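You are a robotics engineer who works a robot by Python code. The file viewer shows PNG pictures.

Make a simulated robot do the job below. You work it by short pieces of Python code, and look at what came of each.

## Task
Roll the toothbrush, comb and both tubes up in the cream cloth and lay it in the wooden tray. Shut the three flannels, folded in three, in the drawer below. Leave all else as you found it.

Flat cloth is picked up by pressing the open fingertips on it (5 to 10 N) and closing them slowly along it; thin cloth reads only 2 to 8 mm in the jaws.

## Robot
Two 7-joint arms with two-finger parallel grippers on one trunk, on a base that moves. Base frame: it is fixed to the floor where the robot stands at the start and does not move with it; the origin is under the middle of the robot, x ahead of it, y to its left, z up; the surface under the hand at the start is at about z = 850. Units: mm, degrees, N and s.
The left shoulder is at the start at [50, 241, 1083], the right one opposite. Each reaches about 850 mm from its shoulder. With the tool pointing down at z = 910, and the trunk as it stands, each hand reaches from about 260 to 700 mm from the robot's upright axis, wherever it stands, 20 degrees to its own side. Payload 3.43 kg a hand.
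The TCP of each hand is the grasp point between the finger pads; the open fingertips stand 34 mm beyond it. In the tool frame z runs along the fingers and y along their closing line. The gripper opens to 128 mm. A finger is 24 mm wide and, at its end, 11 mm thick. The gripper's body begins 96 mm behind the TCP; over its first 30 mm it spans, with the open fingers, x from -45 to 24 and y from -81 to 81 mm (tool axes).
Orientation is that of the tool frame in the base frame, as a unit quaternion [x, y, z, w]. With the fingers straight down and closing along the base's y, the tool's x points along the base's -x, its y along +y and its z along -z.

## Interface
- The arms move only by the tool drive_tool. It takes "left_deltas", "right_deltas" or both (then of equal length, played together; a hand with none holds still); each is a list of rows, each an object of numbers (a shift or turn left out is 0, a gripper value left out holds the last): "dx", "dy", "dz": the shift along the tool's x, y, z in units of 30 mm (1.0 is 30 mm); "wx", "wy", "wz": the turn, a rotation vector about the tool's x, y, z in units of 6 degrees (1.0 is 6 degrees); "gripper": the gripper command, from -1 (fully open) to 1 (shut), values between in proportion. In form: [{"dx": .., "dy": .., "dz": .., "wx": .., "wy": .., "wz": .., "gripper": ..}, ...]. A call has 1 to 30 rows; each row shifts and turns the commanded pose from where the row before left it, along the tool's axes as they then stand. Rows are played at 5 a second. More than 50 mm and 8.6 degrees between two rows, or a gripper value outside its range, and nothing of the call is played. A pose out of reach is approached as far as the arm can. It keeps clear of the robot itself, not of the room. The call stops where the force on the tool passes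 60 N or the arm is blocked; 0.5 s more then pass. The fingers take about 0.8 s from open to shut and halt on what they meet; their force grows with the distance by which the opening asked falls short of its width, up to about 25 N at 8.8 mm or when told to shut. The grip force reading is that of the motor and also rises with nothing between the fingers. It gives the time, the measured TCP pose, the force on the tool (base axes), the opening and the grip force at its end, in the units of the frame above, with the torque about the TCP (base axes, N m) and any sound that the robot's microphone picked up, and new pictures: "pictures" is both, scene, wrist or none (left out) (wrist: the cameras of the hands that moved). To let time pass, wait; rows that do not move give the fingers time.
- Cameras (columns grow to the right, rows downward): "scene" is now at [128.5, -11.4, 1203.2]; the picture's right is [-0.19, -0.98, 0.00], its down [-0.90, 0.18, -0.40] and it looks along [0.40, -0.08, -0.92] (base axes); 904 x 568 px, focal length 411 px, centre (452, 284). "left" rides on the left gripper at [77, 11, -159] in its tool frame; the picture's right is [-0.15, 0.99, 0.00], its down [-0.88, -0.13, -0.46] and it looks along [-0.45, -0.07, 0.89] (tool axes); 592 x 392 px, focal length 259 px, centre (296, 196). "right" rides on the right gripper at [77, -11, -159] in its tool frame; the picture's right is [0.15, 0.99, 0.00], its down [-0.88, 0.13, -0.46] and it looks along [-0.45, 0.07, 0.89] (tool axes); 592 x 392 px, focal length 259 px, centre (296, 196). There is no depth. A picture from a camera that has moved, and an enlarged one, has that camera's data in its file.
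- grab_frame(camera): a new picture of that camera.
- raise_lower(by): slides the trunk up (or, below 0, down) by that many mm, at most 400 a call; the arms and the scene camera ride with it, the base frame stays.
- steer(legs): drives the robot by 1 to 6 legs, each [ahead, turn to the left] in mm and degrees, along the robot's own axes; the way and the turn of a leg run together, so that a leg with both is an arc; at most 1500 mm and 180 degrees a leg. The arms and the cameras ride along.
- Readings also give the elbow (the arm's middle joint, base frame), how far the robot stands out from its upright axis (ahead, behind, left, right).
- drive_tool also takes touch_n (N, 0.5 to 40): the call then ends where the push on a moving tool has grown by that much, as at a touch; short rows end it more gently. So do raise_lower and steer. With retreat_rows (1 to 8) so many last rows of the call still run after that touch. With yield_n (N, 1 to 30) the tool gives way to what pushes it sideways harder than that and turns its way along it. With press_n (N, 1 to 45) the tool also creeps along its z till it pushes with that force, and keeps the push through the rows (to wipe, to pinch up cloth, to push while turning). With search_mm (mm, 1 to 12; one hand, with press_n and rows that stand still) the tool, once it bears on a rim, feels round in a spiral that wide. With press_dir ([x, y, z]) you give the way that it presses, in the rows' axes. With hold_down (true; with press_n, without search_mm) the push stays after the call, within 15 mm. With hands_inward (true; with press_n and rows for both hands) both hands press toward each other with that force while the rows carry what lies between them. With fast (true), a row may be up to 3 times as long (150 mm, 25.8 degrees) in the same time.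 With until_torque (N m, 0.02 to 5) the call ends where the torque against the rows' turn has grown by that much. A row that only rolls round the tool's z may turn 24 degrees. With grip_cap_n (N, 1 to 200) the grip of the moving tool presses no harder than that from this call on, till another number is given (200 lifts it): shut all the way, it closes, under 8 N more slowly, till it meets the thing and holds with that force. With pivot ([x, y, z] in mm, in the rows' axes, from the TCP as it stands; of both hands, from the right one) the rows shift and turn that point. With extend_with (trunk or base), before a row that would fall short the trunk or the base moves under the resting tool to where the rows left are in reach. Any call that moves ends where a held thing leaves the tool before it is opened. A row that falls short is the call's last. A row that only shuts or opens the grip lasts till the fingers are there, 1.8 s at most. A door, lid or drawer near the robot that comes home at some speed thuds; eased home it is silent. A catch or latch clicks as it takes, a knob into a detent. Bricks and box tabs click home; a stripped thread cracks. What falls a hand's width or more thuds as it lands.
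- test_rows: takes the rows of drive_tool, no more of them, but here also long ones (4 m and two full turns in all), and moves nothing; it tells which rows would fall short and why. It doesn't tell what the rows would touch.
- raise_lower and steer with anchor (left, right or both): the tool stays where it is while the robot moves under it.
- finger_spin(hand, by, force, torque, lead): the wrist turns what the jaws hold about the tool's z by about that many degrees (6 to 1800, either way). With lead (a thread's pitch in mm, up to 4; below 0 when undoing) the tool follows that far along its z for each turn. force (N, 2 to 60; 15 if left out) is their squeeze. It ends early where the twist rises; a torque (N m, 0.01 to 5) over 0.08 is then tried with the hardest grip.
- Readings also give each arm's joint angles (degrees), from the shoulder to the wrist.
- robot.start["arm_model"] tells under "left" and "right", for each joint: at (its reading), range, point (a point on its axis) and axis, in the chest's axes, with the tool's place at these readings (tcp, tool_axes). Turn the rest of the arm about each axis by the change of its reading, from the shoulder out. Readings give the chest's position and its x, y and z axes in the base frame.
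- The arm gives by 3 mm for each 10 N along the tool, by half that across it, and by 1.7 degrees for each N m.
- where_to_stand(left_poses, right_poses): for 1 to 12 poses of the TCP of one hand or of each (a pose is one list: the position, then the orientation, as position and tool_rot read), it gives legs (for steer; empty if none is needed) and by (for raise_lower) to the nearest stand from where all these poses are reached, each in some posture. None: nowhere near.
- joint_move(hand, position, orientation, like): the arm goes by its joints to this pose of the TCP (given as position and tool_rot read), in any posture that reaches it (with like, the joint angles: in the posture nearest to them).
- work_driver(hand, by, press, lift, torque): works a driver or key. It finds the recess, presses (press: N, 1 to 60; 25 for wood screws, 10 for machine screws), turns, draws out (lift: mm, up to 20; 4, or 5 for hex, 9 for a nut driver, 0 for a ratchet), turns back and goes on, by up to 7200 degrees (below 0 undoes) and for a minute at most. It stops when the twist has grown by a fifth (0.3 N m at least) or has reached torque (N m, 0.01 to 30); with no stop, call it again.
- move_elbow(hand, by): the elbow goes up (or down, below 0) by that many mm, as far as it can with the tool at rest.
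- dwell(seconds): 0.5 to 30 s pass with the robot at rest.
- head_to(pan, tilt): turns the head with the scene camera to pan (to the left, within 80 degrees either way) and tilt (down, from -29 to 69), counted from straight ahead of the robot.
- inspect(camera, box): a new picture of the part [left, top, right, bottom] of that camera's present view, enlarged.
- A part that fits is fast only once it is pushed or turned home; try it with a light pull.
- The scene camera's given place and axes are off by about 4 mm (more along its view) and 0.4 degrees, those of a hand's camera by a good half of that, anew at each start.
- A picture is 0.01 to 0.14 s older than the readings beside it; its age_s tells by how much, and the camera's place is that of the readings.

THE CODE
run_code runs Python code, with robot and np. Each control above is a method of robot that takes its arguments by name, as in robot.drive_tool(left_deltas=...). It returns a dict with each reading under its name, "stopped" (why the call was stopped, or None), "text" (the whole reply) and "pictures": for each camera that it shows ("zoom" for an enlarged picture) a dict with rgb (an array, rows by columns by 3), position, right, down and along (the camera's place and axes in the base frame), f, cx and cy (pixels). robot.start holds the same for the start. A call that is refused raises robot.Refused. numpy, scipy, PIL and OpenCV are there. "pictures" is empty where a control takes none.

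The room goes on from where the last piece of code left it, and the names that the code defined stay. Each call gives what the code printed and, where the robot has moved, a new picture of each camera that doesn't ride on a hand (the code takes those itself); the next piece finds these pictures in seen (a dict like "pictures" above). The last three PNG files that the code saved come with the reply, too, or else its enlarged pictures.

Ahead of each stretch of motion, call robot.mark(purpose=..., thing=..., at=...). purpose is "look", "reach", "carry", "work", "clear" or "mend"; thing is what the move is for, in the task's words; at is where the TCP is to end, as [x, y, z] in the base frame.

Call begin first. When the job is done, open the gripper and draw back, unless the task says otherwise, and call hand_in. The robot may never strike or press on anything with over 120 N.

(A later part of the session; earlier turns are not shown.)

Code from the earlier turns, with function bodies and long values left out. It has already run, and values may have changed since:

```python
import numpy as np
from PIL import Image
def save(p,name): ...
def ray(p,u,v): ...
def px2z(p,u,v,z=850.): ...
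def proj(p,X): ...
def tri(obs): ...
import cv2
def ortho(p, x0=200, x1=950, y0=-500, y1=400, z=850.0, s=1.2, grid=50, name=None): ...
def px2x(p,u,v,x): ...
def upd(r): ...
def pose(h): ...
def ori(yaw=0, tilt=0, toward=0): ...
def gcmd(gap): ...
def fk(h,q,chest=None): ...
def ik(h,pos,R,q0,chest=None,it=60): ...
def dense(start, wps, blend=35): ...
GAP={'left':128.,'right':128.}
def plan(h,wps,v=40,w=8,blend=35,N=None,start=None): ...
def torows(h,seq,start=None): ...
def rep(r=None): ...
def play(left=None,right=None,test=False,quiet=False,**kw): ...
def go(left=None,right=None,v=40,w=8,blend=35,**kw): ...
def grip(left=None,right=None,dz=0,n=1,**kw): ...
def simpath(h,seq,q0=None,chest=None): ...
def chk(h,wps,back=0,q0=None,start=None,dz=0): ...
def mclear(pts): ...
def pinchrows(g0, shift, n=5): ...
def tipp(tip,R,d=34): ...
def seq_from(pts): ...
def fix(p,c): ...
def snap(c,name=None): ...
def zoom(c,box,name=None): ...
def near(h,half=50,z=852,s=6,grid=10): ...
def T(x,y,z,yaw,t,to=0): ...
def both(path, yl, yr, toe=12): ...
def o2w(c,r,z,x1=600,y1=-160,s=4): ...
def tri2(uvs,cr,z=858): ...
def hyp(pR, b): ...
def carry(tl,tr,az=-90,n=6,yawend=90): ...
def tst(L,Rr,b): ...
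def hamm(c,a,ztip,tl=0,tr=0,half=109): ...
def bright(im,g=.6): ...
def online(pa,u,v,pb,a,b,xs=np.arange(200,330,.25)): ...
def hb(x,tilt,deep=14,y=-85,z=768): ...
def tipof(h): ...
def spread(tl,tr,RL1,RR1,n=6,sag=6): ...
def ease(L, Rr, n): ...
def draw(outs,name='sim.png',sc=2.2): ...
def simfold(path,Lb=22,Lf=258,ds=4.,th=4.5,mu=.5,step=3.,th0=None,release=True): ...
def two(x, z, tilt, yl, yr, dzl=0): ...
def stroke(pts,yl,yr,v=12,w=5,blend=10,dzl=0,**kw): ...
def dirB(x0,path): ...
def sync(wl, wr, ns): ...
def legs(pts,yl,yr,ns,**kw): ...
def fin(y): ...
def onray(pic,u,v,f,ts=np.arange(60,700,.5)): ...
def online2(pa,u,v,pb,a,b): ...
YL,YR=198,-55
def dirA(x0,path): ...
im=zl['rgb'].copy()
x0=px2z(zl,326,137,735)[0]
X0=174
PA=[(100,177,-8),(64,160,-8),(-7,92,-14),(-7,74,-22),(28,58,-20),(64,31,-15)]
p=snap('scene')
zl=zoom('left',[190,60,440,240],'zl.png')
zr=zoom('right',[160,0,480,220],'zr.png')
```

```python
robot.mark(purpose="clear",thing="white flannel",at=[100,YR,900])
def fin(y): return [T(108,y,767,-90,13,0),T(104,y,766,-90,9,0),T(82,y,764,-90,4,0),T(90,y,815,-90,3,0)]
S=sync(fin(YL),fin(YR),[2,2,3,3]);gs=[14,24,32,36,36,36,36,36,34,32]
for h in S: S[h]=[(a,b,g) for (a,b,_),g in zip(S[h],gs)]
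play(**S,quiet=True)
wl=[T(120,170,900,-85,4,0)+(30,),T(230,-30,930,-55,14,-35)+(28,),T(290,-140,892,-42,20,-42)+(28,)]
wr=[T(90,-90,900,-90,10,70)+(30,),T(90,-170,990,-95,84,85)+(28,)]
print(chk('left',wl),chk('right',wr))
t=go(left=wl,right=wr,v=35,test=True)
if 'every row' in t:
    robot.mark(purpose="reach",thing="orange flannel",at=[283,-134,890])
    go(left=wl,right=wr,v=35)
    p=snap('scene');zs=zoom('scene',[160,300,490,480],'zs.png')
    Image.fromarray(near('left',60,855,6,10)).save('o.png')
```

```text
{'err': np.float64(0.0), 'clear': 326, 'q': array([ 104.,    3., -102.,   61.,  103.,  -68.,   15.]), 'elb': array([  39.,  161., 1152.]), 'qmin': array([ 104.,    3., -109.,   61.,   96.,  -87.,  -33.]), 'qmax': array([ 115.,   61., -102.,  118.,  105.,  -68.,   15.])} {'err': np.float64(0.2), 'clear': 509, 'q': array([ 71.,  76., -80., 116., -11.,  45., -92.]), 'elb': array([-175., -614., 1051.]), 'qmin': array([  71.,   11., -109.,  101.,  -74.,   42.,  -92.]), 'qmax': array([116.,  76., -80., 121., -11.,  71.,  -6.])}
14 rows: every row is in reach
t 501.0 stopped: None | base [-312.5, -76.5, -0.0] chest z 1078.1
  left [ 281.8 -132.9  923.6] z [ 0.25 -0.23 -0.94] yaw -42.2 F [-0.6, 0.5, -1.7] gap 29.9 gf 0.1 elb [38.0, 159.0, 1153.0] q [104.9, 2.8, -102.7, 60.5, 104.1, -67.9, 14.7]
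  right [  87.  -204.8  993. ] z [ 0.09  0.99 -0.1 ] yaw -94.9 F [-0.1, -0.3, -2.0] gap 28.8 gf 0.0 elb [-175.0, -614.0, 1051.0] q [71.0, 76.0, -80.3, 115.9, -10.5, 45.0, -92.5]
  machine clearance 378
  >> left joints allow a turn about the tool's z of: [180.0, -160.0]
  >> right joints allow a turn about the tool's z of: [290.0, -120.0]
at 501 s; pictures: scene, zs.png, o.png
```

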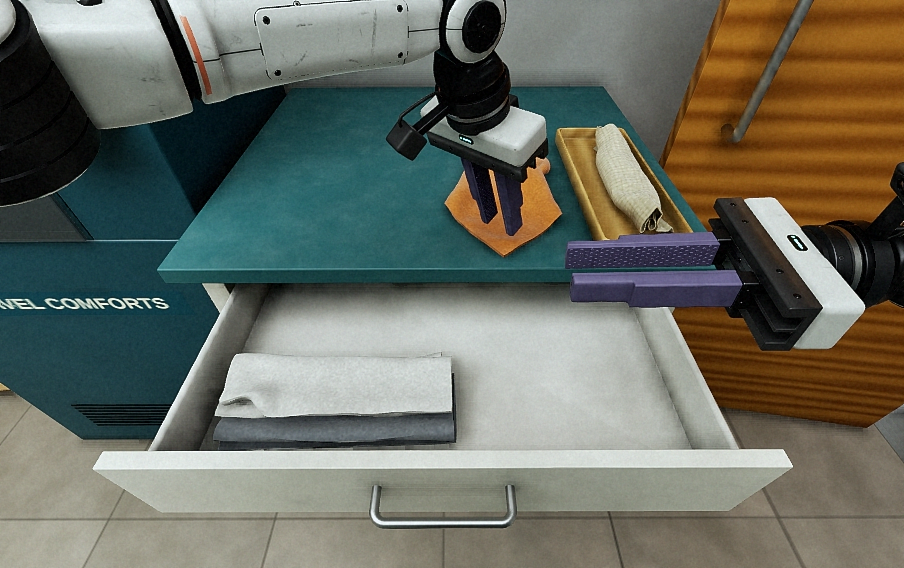

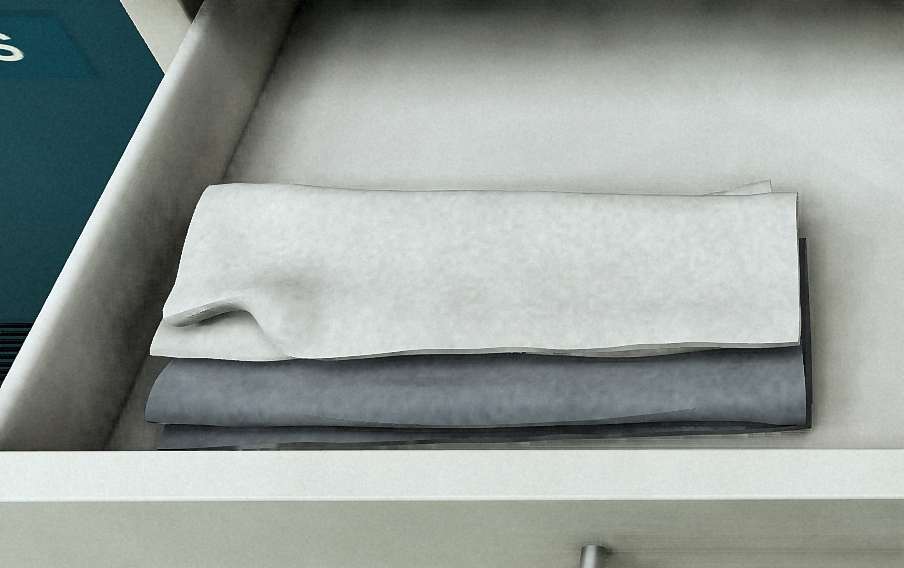

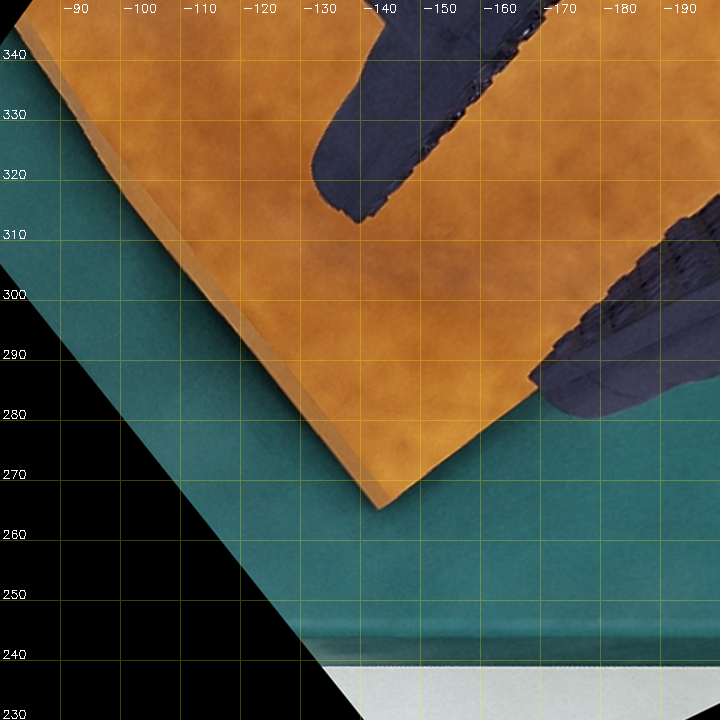

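```python
wl=[T(296,-149,876,-51,18,-51)+(28,),T(297,-149.5,862,-51,18,-51)+(28,)]
print(chk('left',wl))
go(left=wl,v=18,blend=6,quiet=True)
robot.mark(purpose="work",thing="orange flannel",at=[290,-141,890])
dn=pose('left')[1].inv().apply([0,0,-1])
r=upd(robot.drive_tool(left_deltas=[{}]*3+pinchrows(29,0,4),press_n=7,press_dir=[float(x) for x in dn]));rep(r);GAP['left']=0
zl=zoom('left',[176,85,416,245],'w.png')
```

```text
{'err': np.float64(0.2), 'clear': 380, 'q': array([ 100.,   -1., -102.,   52.,  105.,  -69.,    0.]), 'elb': array([  42.,  138., 1129.]), 'qmin': array([ 100.,   -1., -102.,   52.,  105.,  -70.,    0.]), 'qmax': array([ 104.,    1., -101.,   57.,  106.,  -69.,    9.])}
t 508.9 stopped: None | base [-312.5, -76.5, -0.0] chest z 1078.1
  left [ 290.2 -140.5  888.9] z [ 0.21 -0.24 -0.95] yaw -50.6 F [0.2, 0.1, 7.3] gap 5.2 gf 6.2 elb [44.0, 143.0, 1125.0] q [99.4, -0.2, -101.4, 53.3, 103.5, -68.0, 1.9]
  right [  86.4 -204.5  993.2] z [ 0.08  0.99 -0.1 ] yaw -94.9 F [-0.7, -0.2, -1.8] gap 28.8 gf 0.0 elb [-175.0, -614.0, 1051.0] q [71.1, 76.0, -80.3, 115.9, -10.6, 45.0, -92.3]
  machine clearance 380
  >> left joints allow a turn about the tool's z of: [170.0, -170.0]
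at 509 s; pictures: scene, w.png
```

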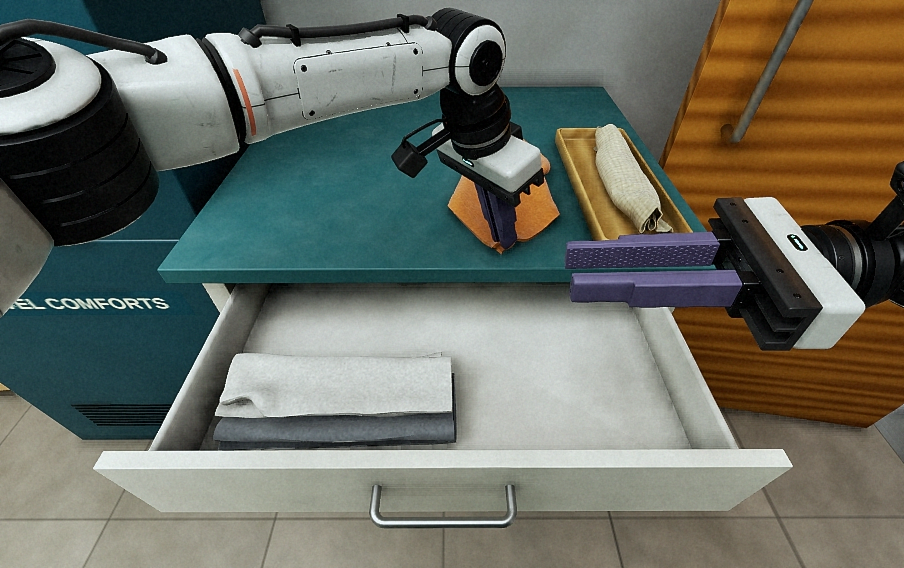

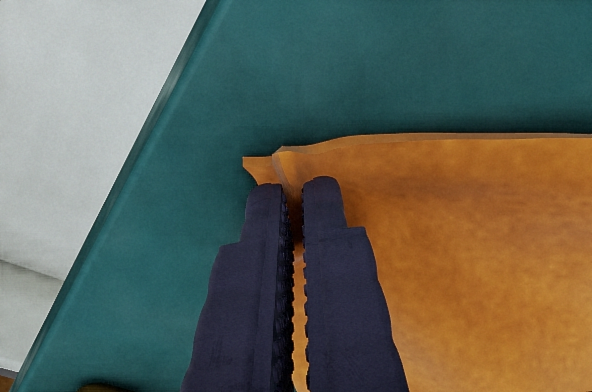

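```python
wl=[T(300,-135,950,-45,22,-45),T(285,-70,1140,-10,36,-35),T(215,30,1240,35,42,-25),T(150,90,1245,72,45,-18)]
print(chk('left',wl))
t=go(left=wl,v=32,w=7,test=True)
if 'every row' in t:
    robot.mark(purpose="carry",thing="orange flannel",at=[127,97,1269])
    go(left=wl,v=32,w=7)
    p=snap('scene','s.png');pl=snap('left','l.png');pr=snap('right','r.png')
```

```text
{'err': np.float64(0.1), 'clear': 366, 'q': array([153.,  46., -98.,  99., 112., -84., 129.]), 'elb': array([-156.,  374., 1280.]), 'qmin': array([ 102.,    1., -101.,   55.,  104.,  -84.,    4.]), 'qmax': array([153.,  46., -94.,  99., 112., -69., 129.])}
22 rows: every row is in reach
t 513.8 stopped: None | base [-312.5, -76.5, -0.0] chest z 1077.3
  left [ 131.4   95.8 1267.3] z [ 0.66 -0.22 -0.72] yaw 71.3 F [0.8, 0.7, -2.0] gap 4.1 gf 3.8 elb [-151.0, 372.0, 1280.0] q [151.7, 45.6, -97.1, 97.9, 111.6, -84.7, 128.6]
  right [  86.9 -204.7  992.9] z [ 0.08  0.99 -0.1 ] yaw -94.9 F [-1.4, -0.2, -1.0] gap 28.8 gf 0.1 elb [-175.0, -614.0, 1050.0] q [71.2, 76.0, -80.3, 116.0, -10.6, 45.0, -92.2]
  machine clearance 447
  >> left joints allow a turn about the tool's z of: [300.0, -50.0]
at 516 s; pictures: scene, s.png, l.png, r.png
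```

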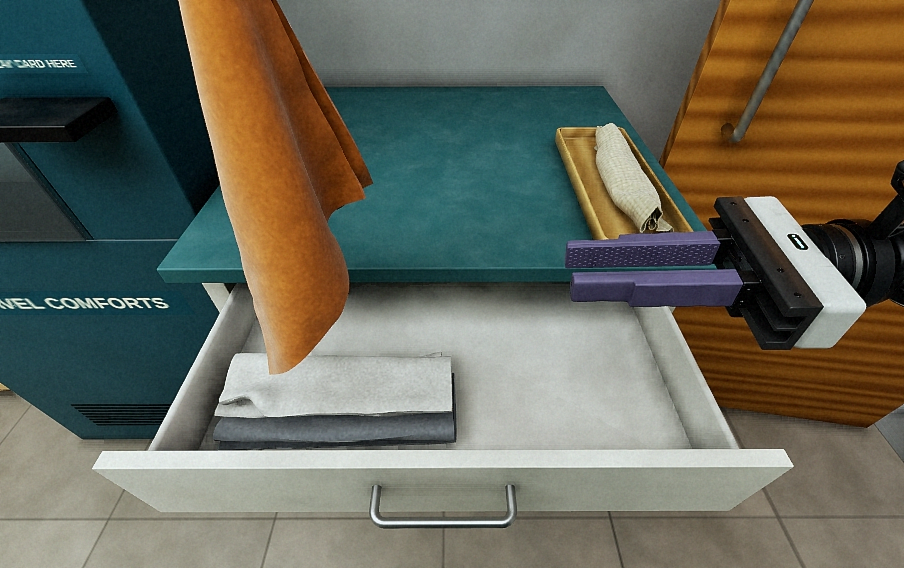

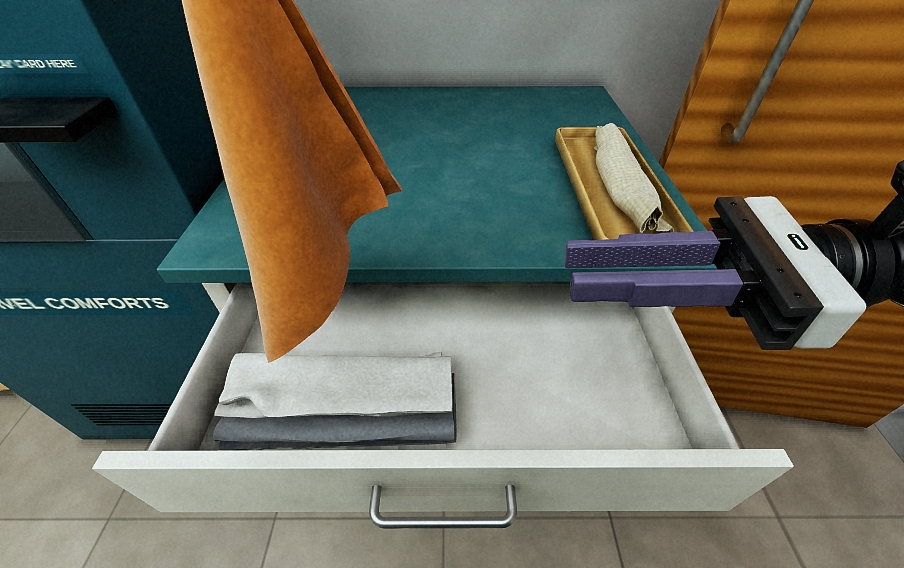

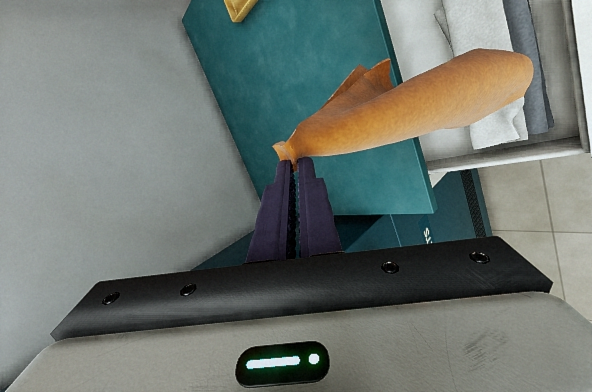

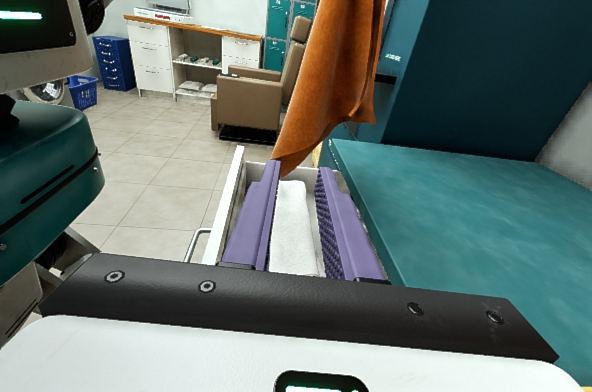

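```python
upd(robot.dwell(seconds=3))
zs=zoom('scene',[270,50,450,250],'zs.png');zl=zoom('left',[255,30,435,190],'zl.png');zr=zoom('right',[290,10,420,150],'zr.png')
```

```text
at 522 s; pictures: scene, zs.png, zl.png, zr.png
```

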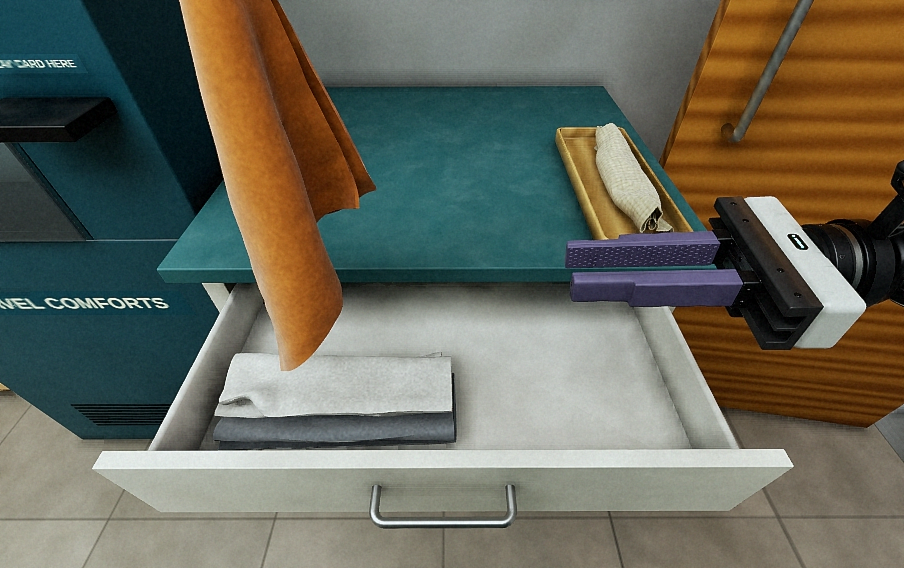

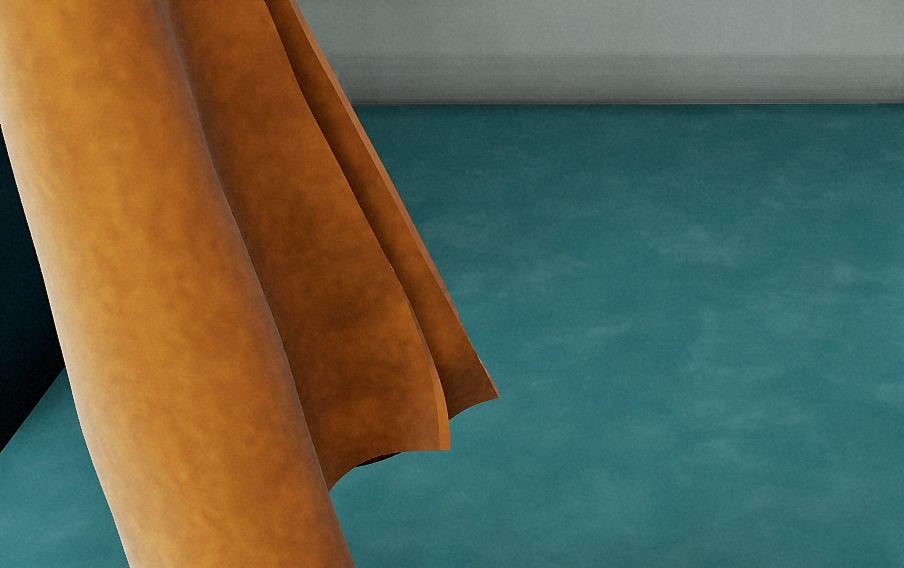

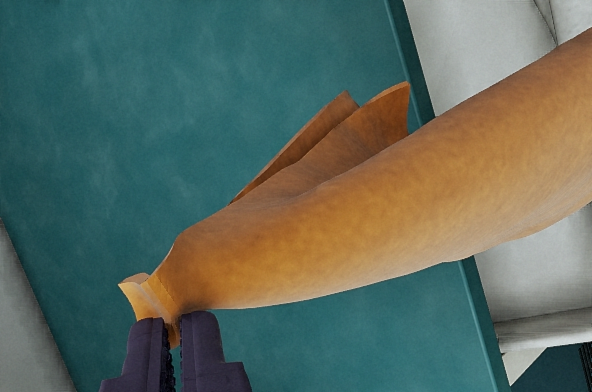

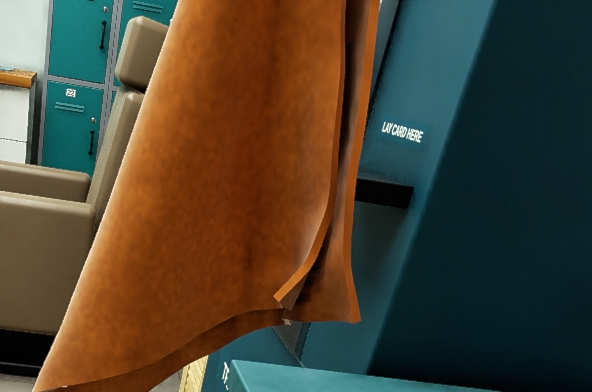

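```python
C=tri([(zs,497,398),(zr,358,321),(zl,346,91)]);print(C);C=C[0]
print('near',tri([(zs,446,449),(zr,277,298),(zl,408,83)])[0].round())
xs=np.arange(120,300,.25)
print('edge',online(zs,465,338,zr,(351,280),(349,220),xs),online(zs,430,265,zr,(349,240),(356,170),xs),'near edge',online(zs,433,365,zr,(315,255),(330,210),xs))
print('lower',online(zs,462,411,zr,(358,321),(300,321),xs))
```

```text
(array([218.79,   7.08, 987.48]), [array([-1.8, -3.9]), array([0.3, 1.6]), array([ 1.6, -1.3])])
near [178.  19. 991.]
edge [ 206.    11.8 1017.8] [ 200.2   17.9 1047.3] near edge [ 191.2   20.7 1016. ]
lower [213.5  19.2 983.6]
at 522 s; pictures: none, as the robot has not moved
```

```python
robot.mark(purpose="reach",thing="orange flannel, second corner",at=[220,-3,1003])
go(right=[T(200,-90,998,-84,85,96)+(26,),T(225,-22,1001,-76,86,104)+(25,)],v=28,blend=30)
zr=zoom('right',[216,60,396,220],'zr.png');zs=zoom('scene',[300,100,480,260],'zs.png')
```

```text
t 524.0 stopped: None | base [-312.5, -76.5, -0.0] chest z 1078.0
  left [ 131.6   96.  1267.2] z [ 0.66 -0.22 -0.72] yaw 71.3 F [-0.5, 1.3, -2.6] gap 4.1 gf 3.2 elb [-150.0, 372.0, 1280.0] q [151.7, 45.6, -97.1, 98.0, 111.6, -84.7, 128.6]
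  right [ 233.2  -54.8 1004.5] z [-0.24  0.97 -0.07] yaw -76.0 F [0.2, -1.2, -2.0] gap 25.7 gf 0.0 elb [24.0, -423.0, 1031.0] q [80.1, 23.3, -81.4, 55.5, -13.8, 72.5, -90.2]
  machine clearance 448
  >> right joints allow a turn about the tool's z of: [290.0, -90.0]
at 524 s; pictures: scene, zr.png, zs.png
```

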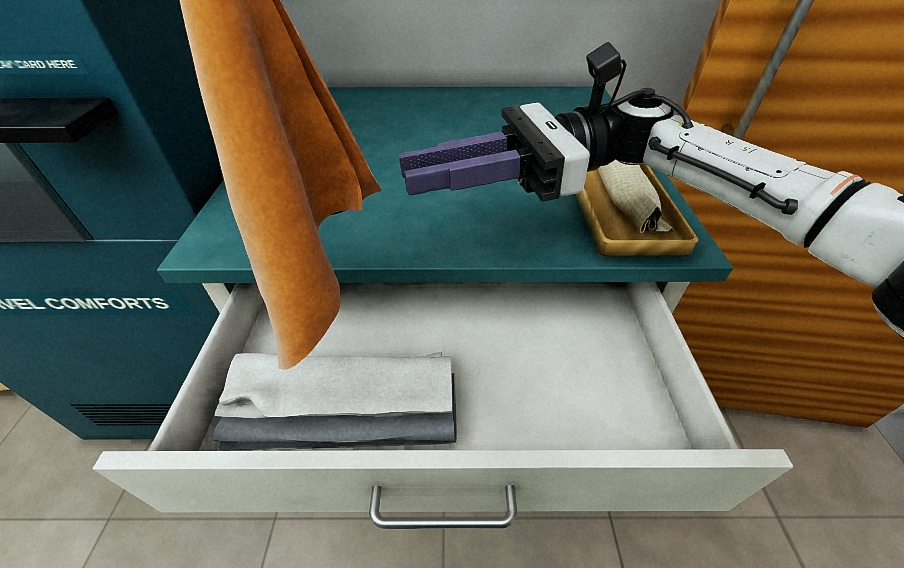

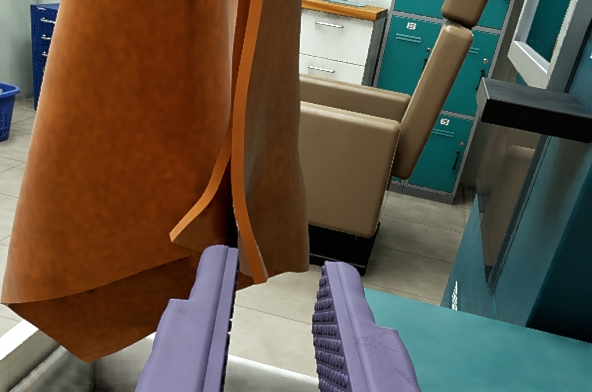

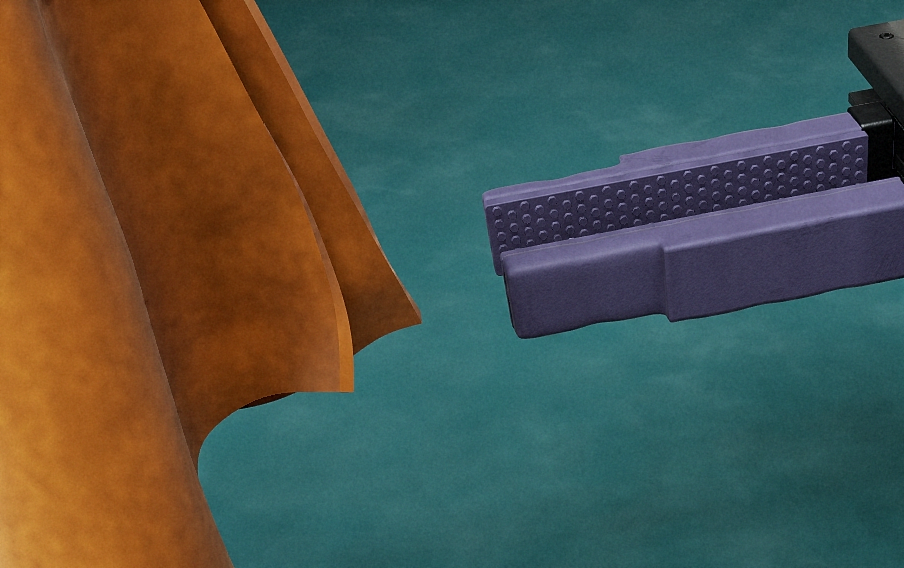

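```python
pR,RR=pose('right')
def loc(q): return (RR.inv().apply(np.array(q)-pR)-[0,0,34]).round(1)
C=tri([(zs,419,323),(zr,260,283)]);print(C,loc(C[0]))
xs=np.arange(120,300,.25)
for q in (online(zs,400,285,zr,(255,265),(242,215),xs),online(zs,378,248,zr,(245,228),(238,185),xs),online(zs,365,346,zr,(266,278),(308,270),xs)): print(q,loc(q))
for q in (tri([(zs,347,391),(zr,174,237)])[0],online(zs,338,315,zr,(190,218),(222,172),xs)): print('near',q.round(1),loc(q))
```

```text
(array([213.78,   0.74, 988.95]), [array([-0.6, -1.1]), array([-0.6,  0.7])]) [-11.6  -5.4  25.5]
[ 206.     2.9 1005.9] [  5.6 -12.4  28.3]
[ 200.     6.1 1020.9] [ 20.9 -17.4  31.9]
[210.5  16.9 982.8] [-16.6  -4.7  42.3]
near [173.7  15.  992.5] [ -6.4 -40.8  48.8]
near [ 183.7   16.2 1010.1] [ 11.  -30.8  46.3]
at 524 s; pictures: none, as the robot has not moved
```

```python
go(right=[(pR+RR.apply([0,-7,16]),RR),(pR+RR.apply([0,-7,47]),RR)],v=12,blend=5)
zr=zoom('right',[216,80,396,240],'zr.png');zs=zoom('scene',[300,100,480,260],'zs.png')
```

```text
t 525.9 stopped: None | base [-312.5, -76.5, -0.0] chest z 1078.0
  left [ 131.7   96.2 1267.1] z [ 0.66 -0.22 -0.72] yaw 71.3 F [-0.4, 1.7, -2.8] gap 4.1 gf 3.8 elb [-150.0, 372.0, 1280.0] q [151.7, 45.7, -97.1, 98.0, 111.6, -84.7, 128.6]
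  right [ 215.3  -10.4 1001.1] z [-0.24  0.97 -0.07] yaw -76.1 F [-0.1, -1.0, -2.6] gap 25.7 gf 0.1 elb [27.0, -413.0, 1025.0] q [79.1, 21.3, -81.3, 61.3, -15.1, 64.7, -89.1]
  machine clearance 447
  >> right joints allow a turn about the tool's z of: [290.0, -100.0]
at 526 s; pictures: scene, zr.png, zs.png
```

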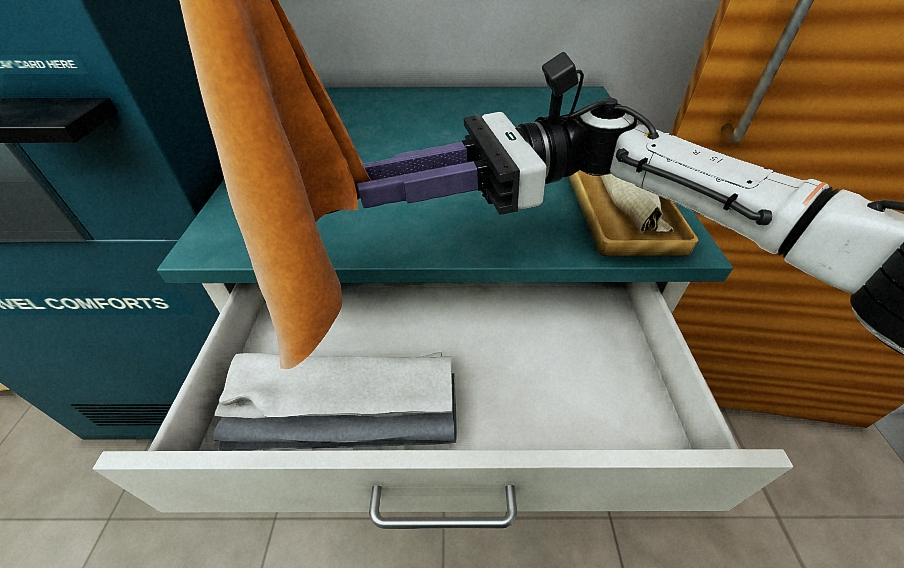

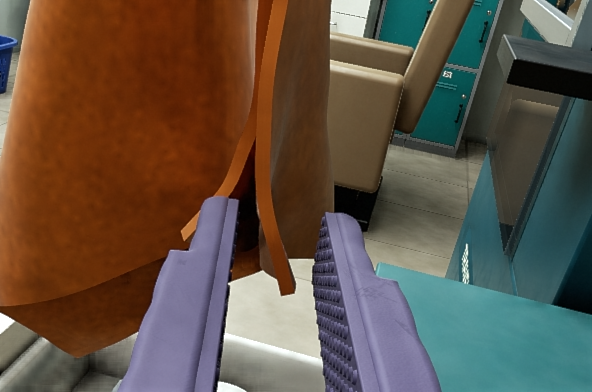

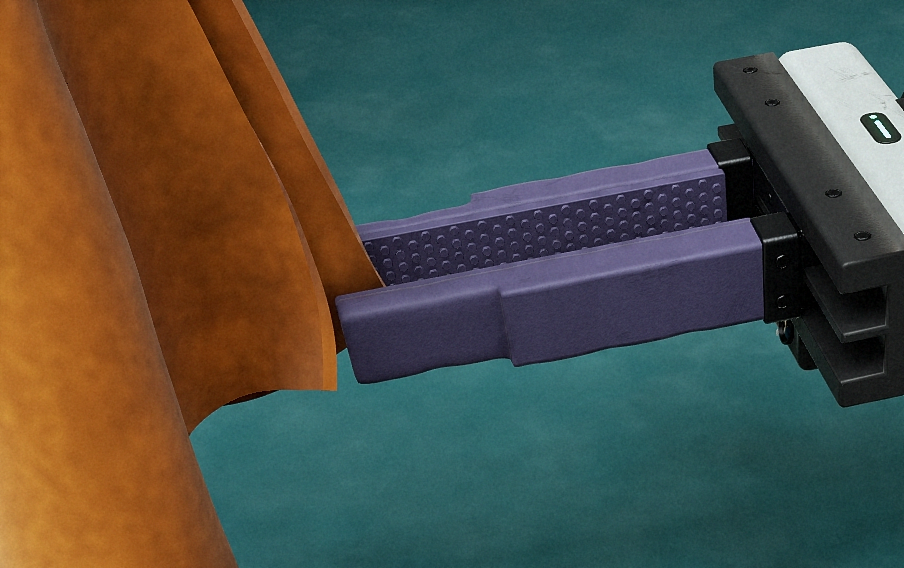

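```python
pR,RR=pose('right')
play(right=[(pR+RR.apply([0,0,7]),RR,24),(pR+RR.apply([0,0,7]),RR,13),(pR+RR.apply([0,0,7]),RR,0),(pR+RR.apply([0,0,7]),RR,0)])
zr=zoom('right',[216,80,396,240],'zr.png');zs=zoom('scene',[300,100,480,260],'zs.png');print(tipof('left'),tipof('right'),np.linalg.norm(tipof('left')-tipof('right')))
```

```text
t 527.4 stopped: None | base [-312.5, -76.5, -0.0] chest z 1078.0
  left [ 131.8   96.2 1267.1] z [ 0.66 -0.22 -0.72] yaw 71.3 F [-0.3, 1.4, -2.6] gap 4.1 gf 3.7 elb [-150.0, 372.0, 1280.0] q [151.6, 45.7, -97.1, 98.0, 111.6, -84.7, 128.6]
  right [ 213.5   -4.6 1001.1] z [-0.24  0.97 -0.07] yaw -76.0 F [-1.1, -1.1, -1.6] gap 2.9 gf 24.8 elb [27.0, -411.0, 1025.0] q [79.0, 20.8, -81.3, 61.6, -15.2, 64.0, -88.9]
  machine clearance 447
  >> right joints allow a turn about the tool's z of: [290.0, -100.0]
[ 154.36   88.77 1242.77] [205.28  28.31 998.77] 256.4840848187808
at 528 s; pictures: scene, zr.png, zs.png
```

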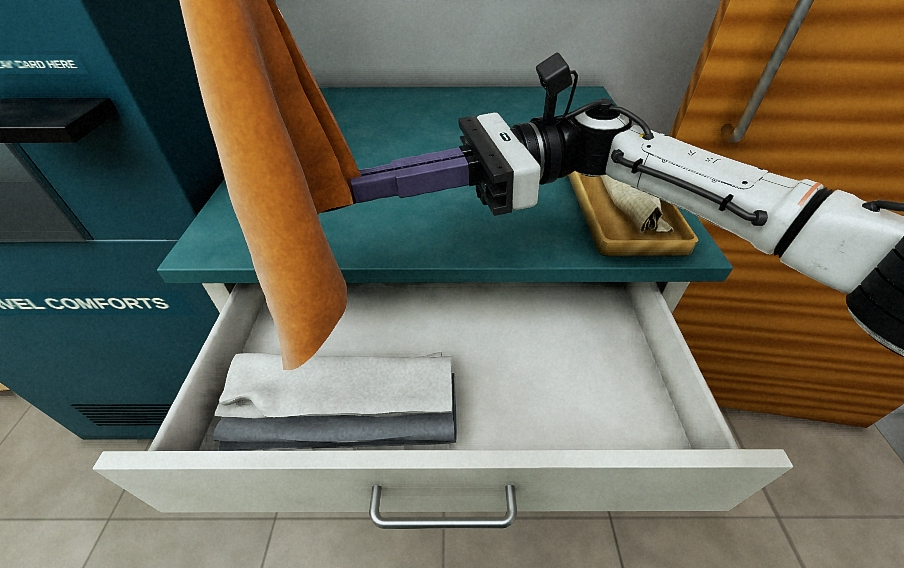

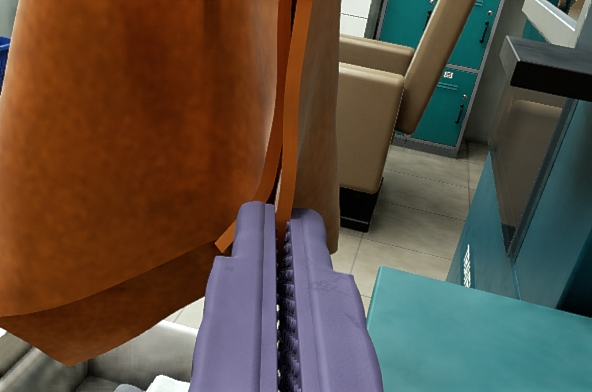

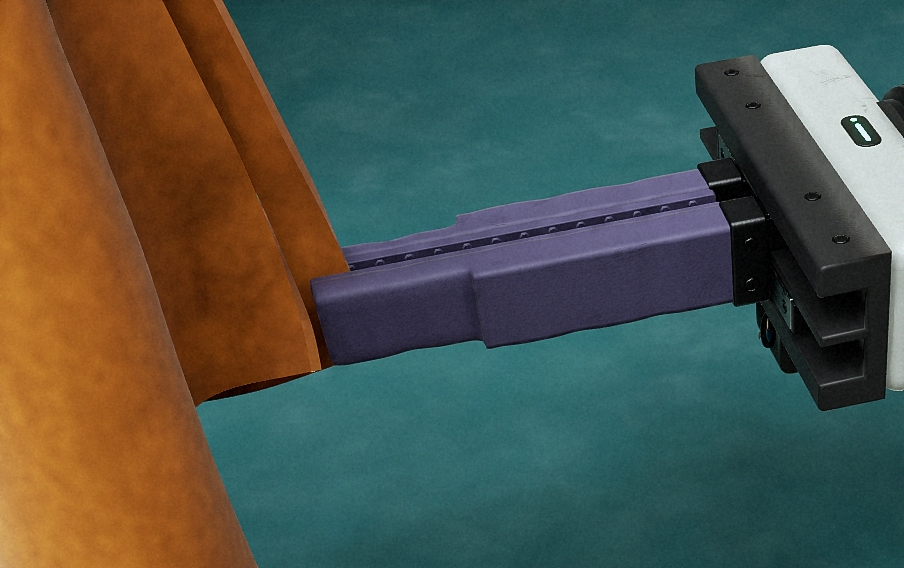

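```python
YL,YR=198,-57
L,Rr=spread((135,YL,1052),(135,YR,1062),ori(-90,3,0),ori(-90,3,0),n=8,sag=14)
a=[];b=[]
for k,(pp,R_),(pq,Rq) in zip(np.linspace(0,1,9)[1:],L,Rr):
    up=np.array([0,0,45*np.sin(np.pi*k)])
    tp=pp+R_.apply([0,0,34])+up;kk=min(1,k*1.08);a.append(T(*tp,71.3-161.3*kk,44*(1-k)+3*k,-18*(1-k)));b.append((pq+up,Rq))
S=ease(a,b,30)
mx=max(np.hypot(np.hypot(r_['wx'],r_['wy']),r_['wz'])*6 for r_ in torows('left',S['left']));print(mx)
t=play(**S,test=True)
if 'every row' in t and mx<8.6:
    robot.mark(purpose="work",thing="orange flannel",at=[133,YR,1096])
    play(**S)
    p=snap('scene','s.png');zl=zoom('left',[240,70,390,190],'zl.png');zr=zoom('right',[220,20,420,190],'zr.png')
```

```text
7.739806966148956
30 rows: every row is in reach
t 534.3 stopped: None | base [-312.5, -76.5, -0.0] chest z 1077.2
  left [ 132.9  197.  1086.5] z [ 0.05 -0.   -1.  ] yaw -89.9 F [0.2, -3.2, 0.3] gap 2.3 gf 25.3 elb [-91.0, 383.0, 1217.0] q [130.2, 48.4, -100.9, 90.9, 115.2, -106.6, -45.8]
  right [ 132.7  -56.6 1095.6] z [ 0.06  0.   -1.  ] yaw -89.9 F [-1.1, 2.9, -0.3] gap 2.9 gf 24.9 elb [-46.0, -306.0, 1298.0] q [136.8, 1.2, -111.1, 67.9, -43.0, 91.4, -31.3]
  machine clearance 295
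  >> left joints allow a turn about the tool's z of: [130.0, -230.0]
  >> right joints allow a turn about the tool's z of: [220.0, -150.0]
at 535 s; pictures: scene, s.png, zl.png, zr.png
```

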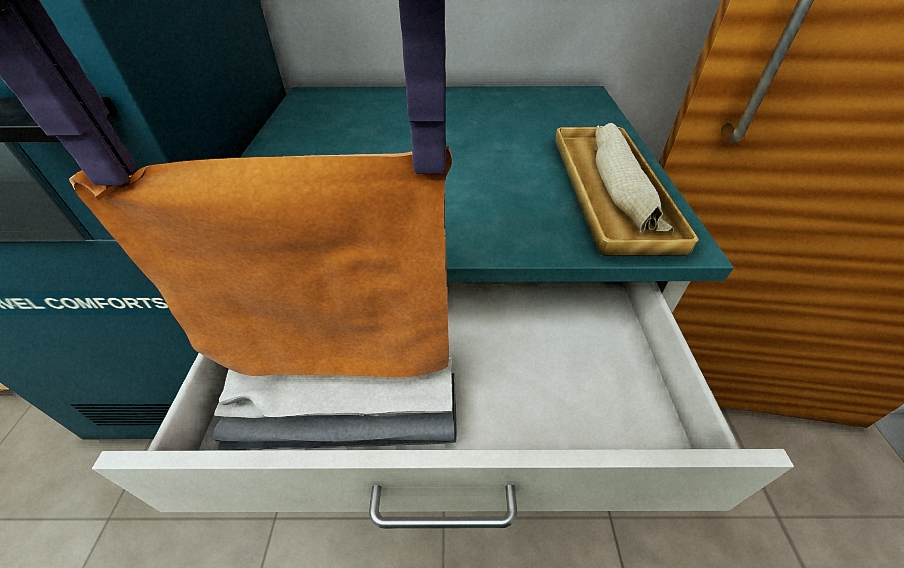

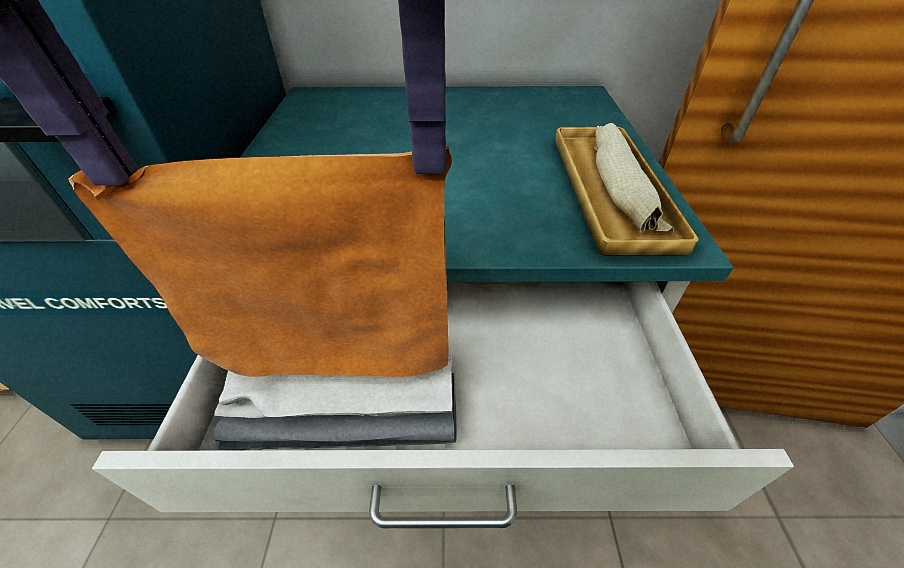

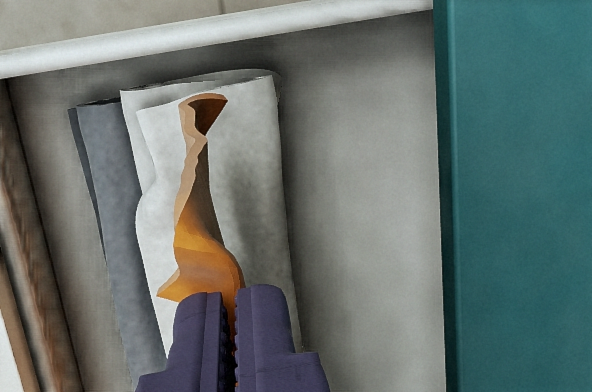

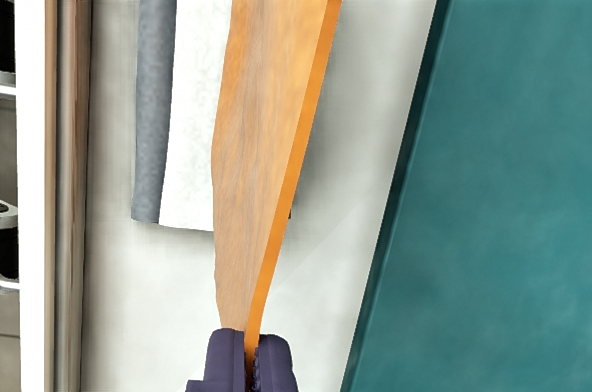

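```python
zs=zoom('scene',[170,300,480,440],'zs.png')
for x in(115,125,135): print(x,[px2x(p,*uv,x).round() for uv in[(243,375),(330,375),(410,377),(447,367)]])
print('pile top', tri([(zl,137,110),(p,218,402)]), tri([(zl,272,77),(p,236,354)]),tri([(zr,159,222),(p,452,411)]))
print('BL corner on ray',[px2z(zl,226,99,z_).round() for z_ in (780,790,800)],[np.round(proj(p,px2z(zl,226,99,z_))[:2]) for z_ in (780,790,800)])
```

```text
115 [array([115., 180., 793.]), array([115.,  74., 792.]), array([115., -23., 788.]), array([115., -68., 809.])]
125 [array([125., 189., 777.]), array([125.,  80., 777.]), array([125., -21., 772.]), array([125., -68., 794.])]
135 [array([135., 198., 761.]), array([135.,  85., 761.]), array([135., -19., 756.]), array([135., -68., 779.])]
pile top (array([ 98.39, 216.39, 758.85]), [array([-1.2, -0.8]), array([ 0.6, -0.4])]) (array([173.08, 222.24, 755.85]), [array([-2. , -1.5]), array([ 0.9, -0.7])]) (array([ 85.77, -72.58, 756.66]), [array([0.4, 1.8]), array([-1. ,  0.4])])
BL corner on ray [array([147., 217., 780.]), array([147., 218., 790.]), array([147., 219., 800.])] [array([227., 359.]), array([223., 355.]), array([219., 350.])]
at 535 s; pictures: zs.png
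```

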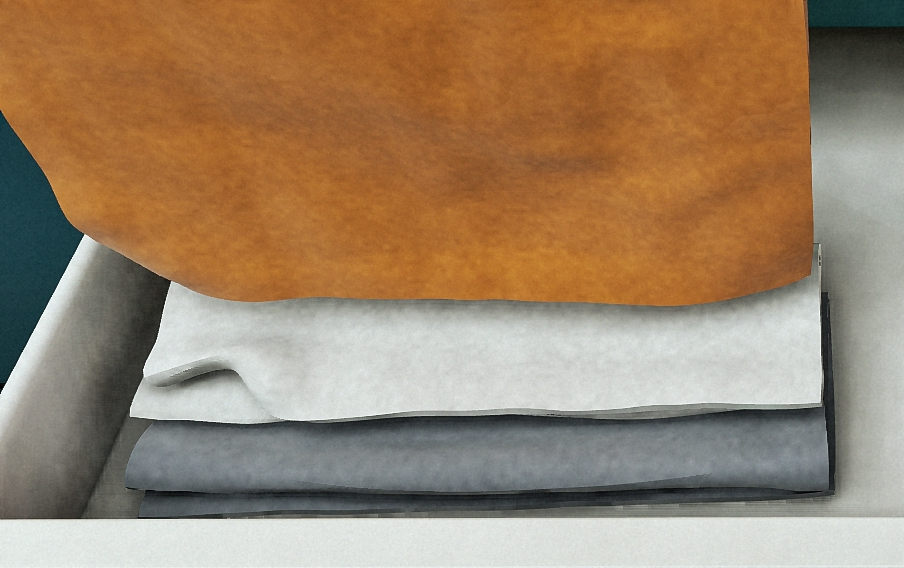

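```python
YL,YR=196,-53;FZ=753
def legs2(pts,ns,dz,**kw):
    return play(**sync([T(x,YL,z-d,-90,t,0) for (x,z,t),d in zip(pts,dz)],[T(x,YR,z+d,-90,t,0) for (x,z,t),d in zip(pts,dz)],ns),**kw)
pts=[(153,1042,3),(153,1028,4),(131,1015,6),(76,FZ+194,8)]
robot.mark(purpose="work",thing="orange flannel, fold in three",at=[71,YR,984])
legs2(pts,[4,3,4,8],[4,4,4,4])
p=snap('scene','s.png');zl=zoom('left',[220,40,440,200],'zl.png');zr=zoom('right',[190,0,450,190],'zr.png')
```

```text
t 539.5 stopped: None | base [-312.5, -76.5, -0.0] chest z 1077.7
  left [ 71.3 195.9 976.3] z [ 0.14  0.01 -0.99] yaw -90.1 F [0.5, -1.1, -0.8] gap 2.3 gf 25.0 elb [-135.0, 435.0, 1162.0] q [125.2, 64.3, -103.4, 122.0, 105.7, -93.8, -33.2]
  right [ 71.  -52.9 984.1] z [ 0.14 -0.   -0.99] yaw -90.2 F [-1.1, 0.6, -0.7] gap 2.9 gf 24.4 elb [-55.0, -324.0, 1307.0] q [139.2, 4.4, -115.5, 99.1, -49.0, 67.8, -13.3]
  machine clearance 370
  >> left joints allow a turn about the tool's z of: [140.0, -210.0]
  >> right joints allow a turn about the tool's z of: [170.0, -170.0]
at 540 s; pictures: scene, s.png, zl.png, zr.png
```

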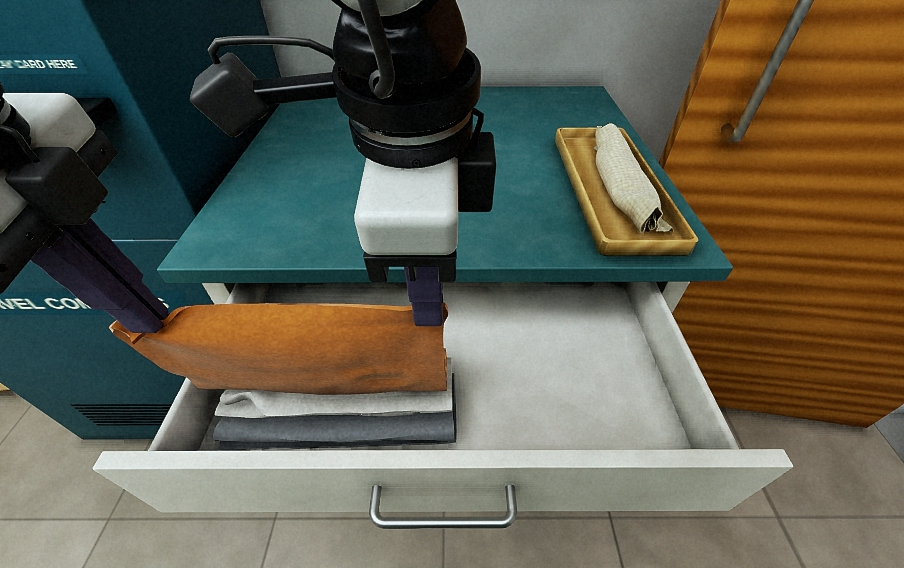

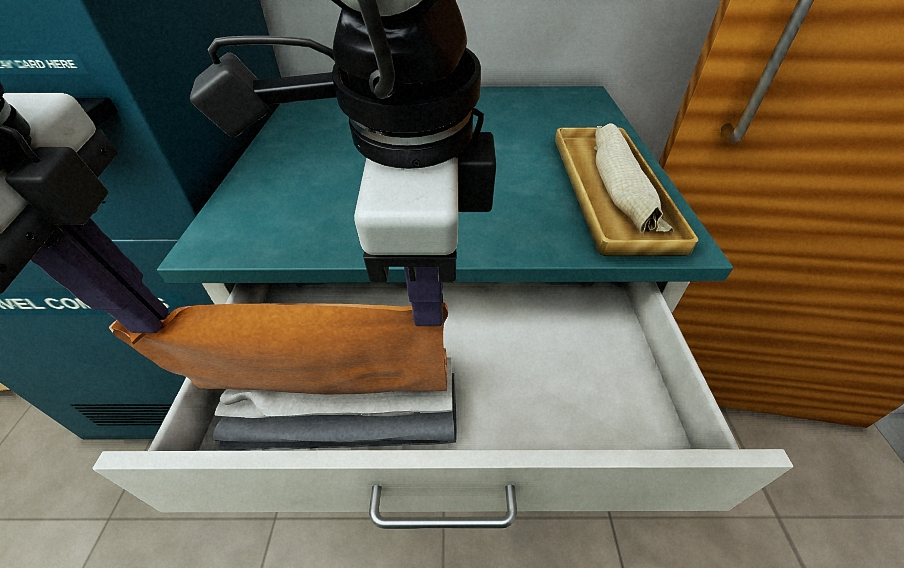

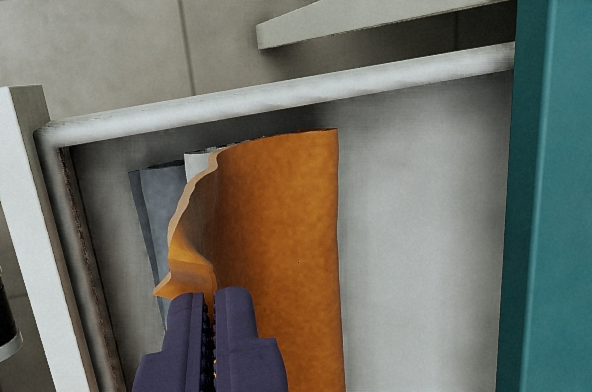

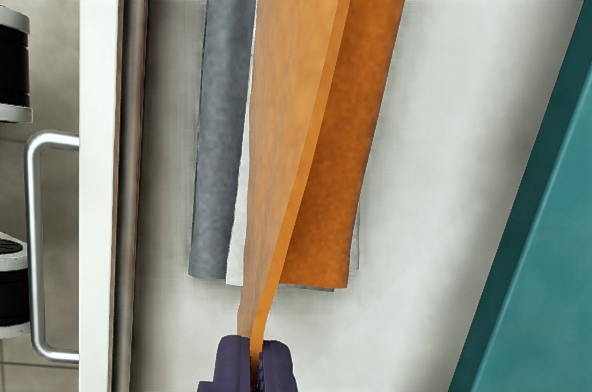

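```python
E=[px2z(zl,*uv,757) for uv in[(338,128),(341,270),(346,380)]]+[px2z(zr,*uv,757) for uv in[(346,287),(372,150)]]
print([e.round() for e in E]);X0=float(np.mean([e[0] for e in E]))+1;print(X0)
if 165<X0<185:
    PA=[(102,182,-8),(65,164,-8),(-7,96,-14),(-7,77,-22),(29,60,-20),(68,31,-15)]
    legs2(dirA(X0,PA[:4]),[2,4,8,3],[4,4,4,4])
    p=snap('scene');zs=zoom('scene',[160,300,490,480],'zs.png');zl=zoom('left',[150,60,400,240],'zl.png');zr=zoom('right',[130,0,450,220],'zr.png')
```

```text
[array([179., 226., 757.]), array([176., 142., 757.]), array([175.,  63., 757.]), array([178., -66., 757.]), array([174.,  28., 757.])]
177.36548735956177
t 544.3 stopped: None | base [-312.5, -76.5, -0.0] chest z 1077.2
  left [172.2 195.6 857.4] z [ 0.37 -0.   -0.93] yaw -89.8 F [-0.1, -1.8, -2.4] gap 2.3 gf 24.2 elb [-103.0, 426.0, 1127.0] q [110.1, 61.0, -114.1, 118.1, 76.4, -67.9, -29.8]
  right [171.4 -53.4 865.7] z [ 0.37  0.   -0.93] yaw -89.9 F [-0.8, 0.9, -0.8] gap 2.9 gf 25.0 elb [-19.0, -273.0, 1263.0] q [129.6, -5.6, -132.2, 96.4, -71.6, 46.0, -2.6]
  machine clearance 328
  >> left joints allow a turn about the tool's z of: [140.0, -200.0]
  >> right joints allow a turn about the tool's z of: [90.0, -170.0]
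at 544 s; pictures: scene, zs.png, zl.png, zr.png
```

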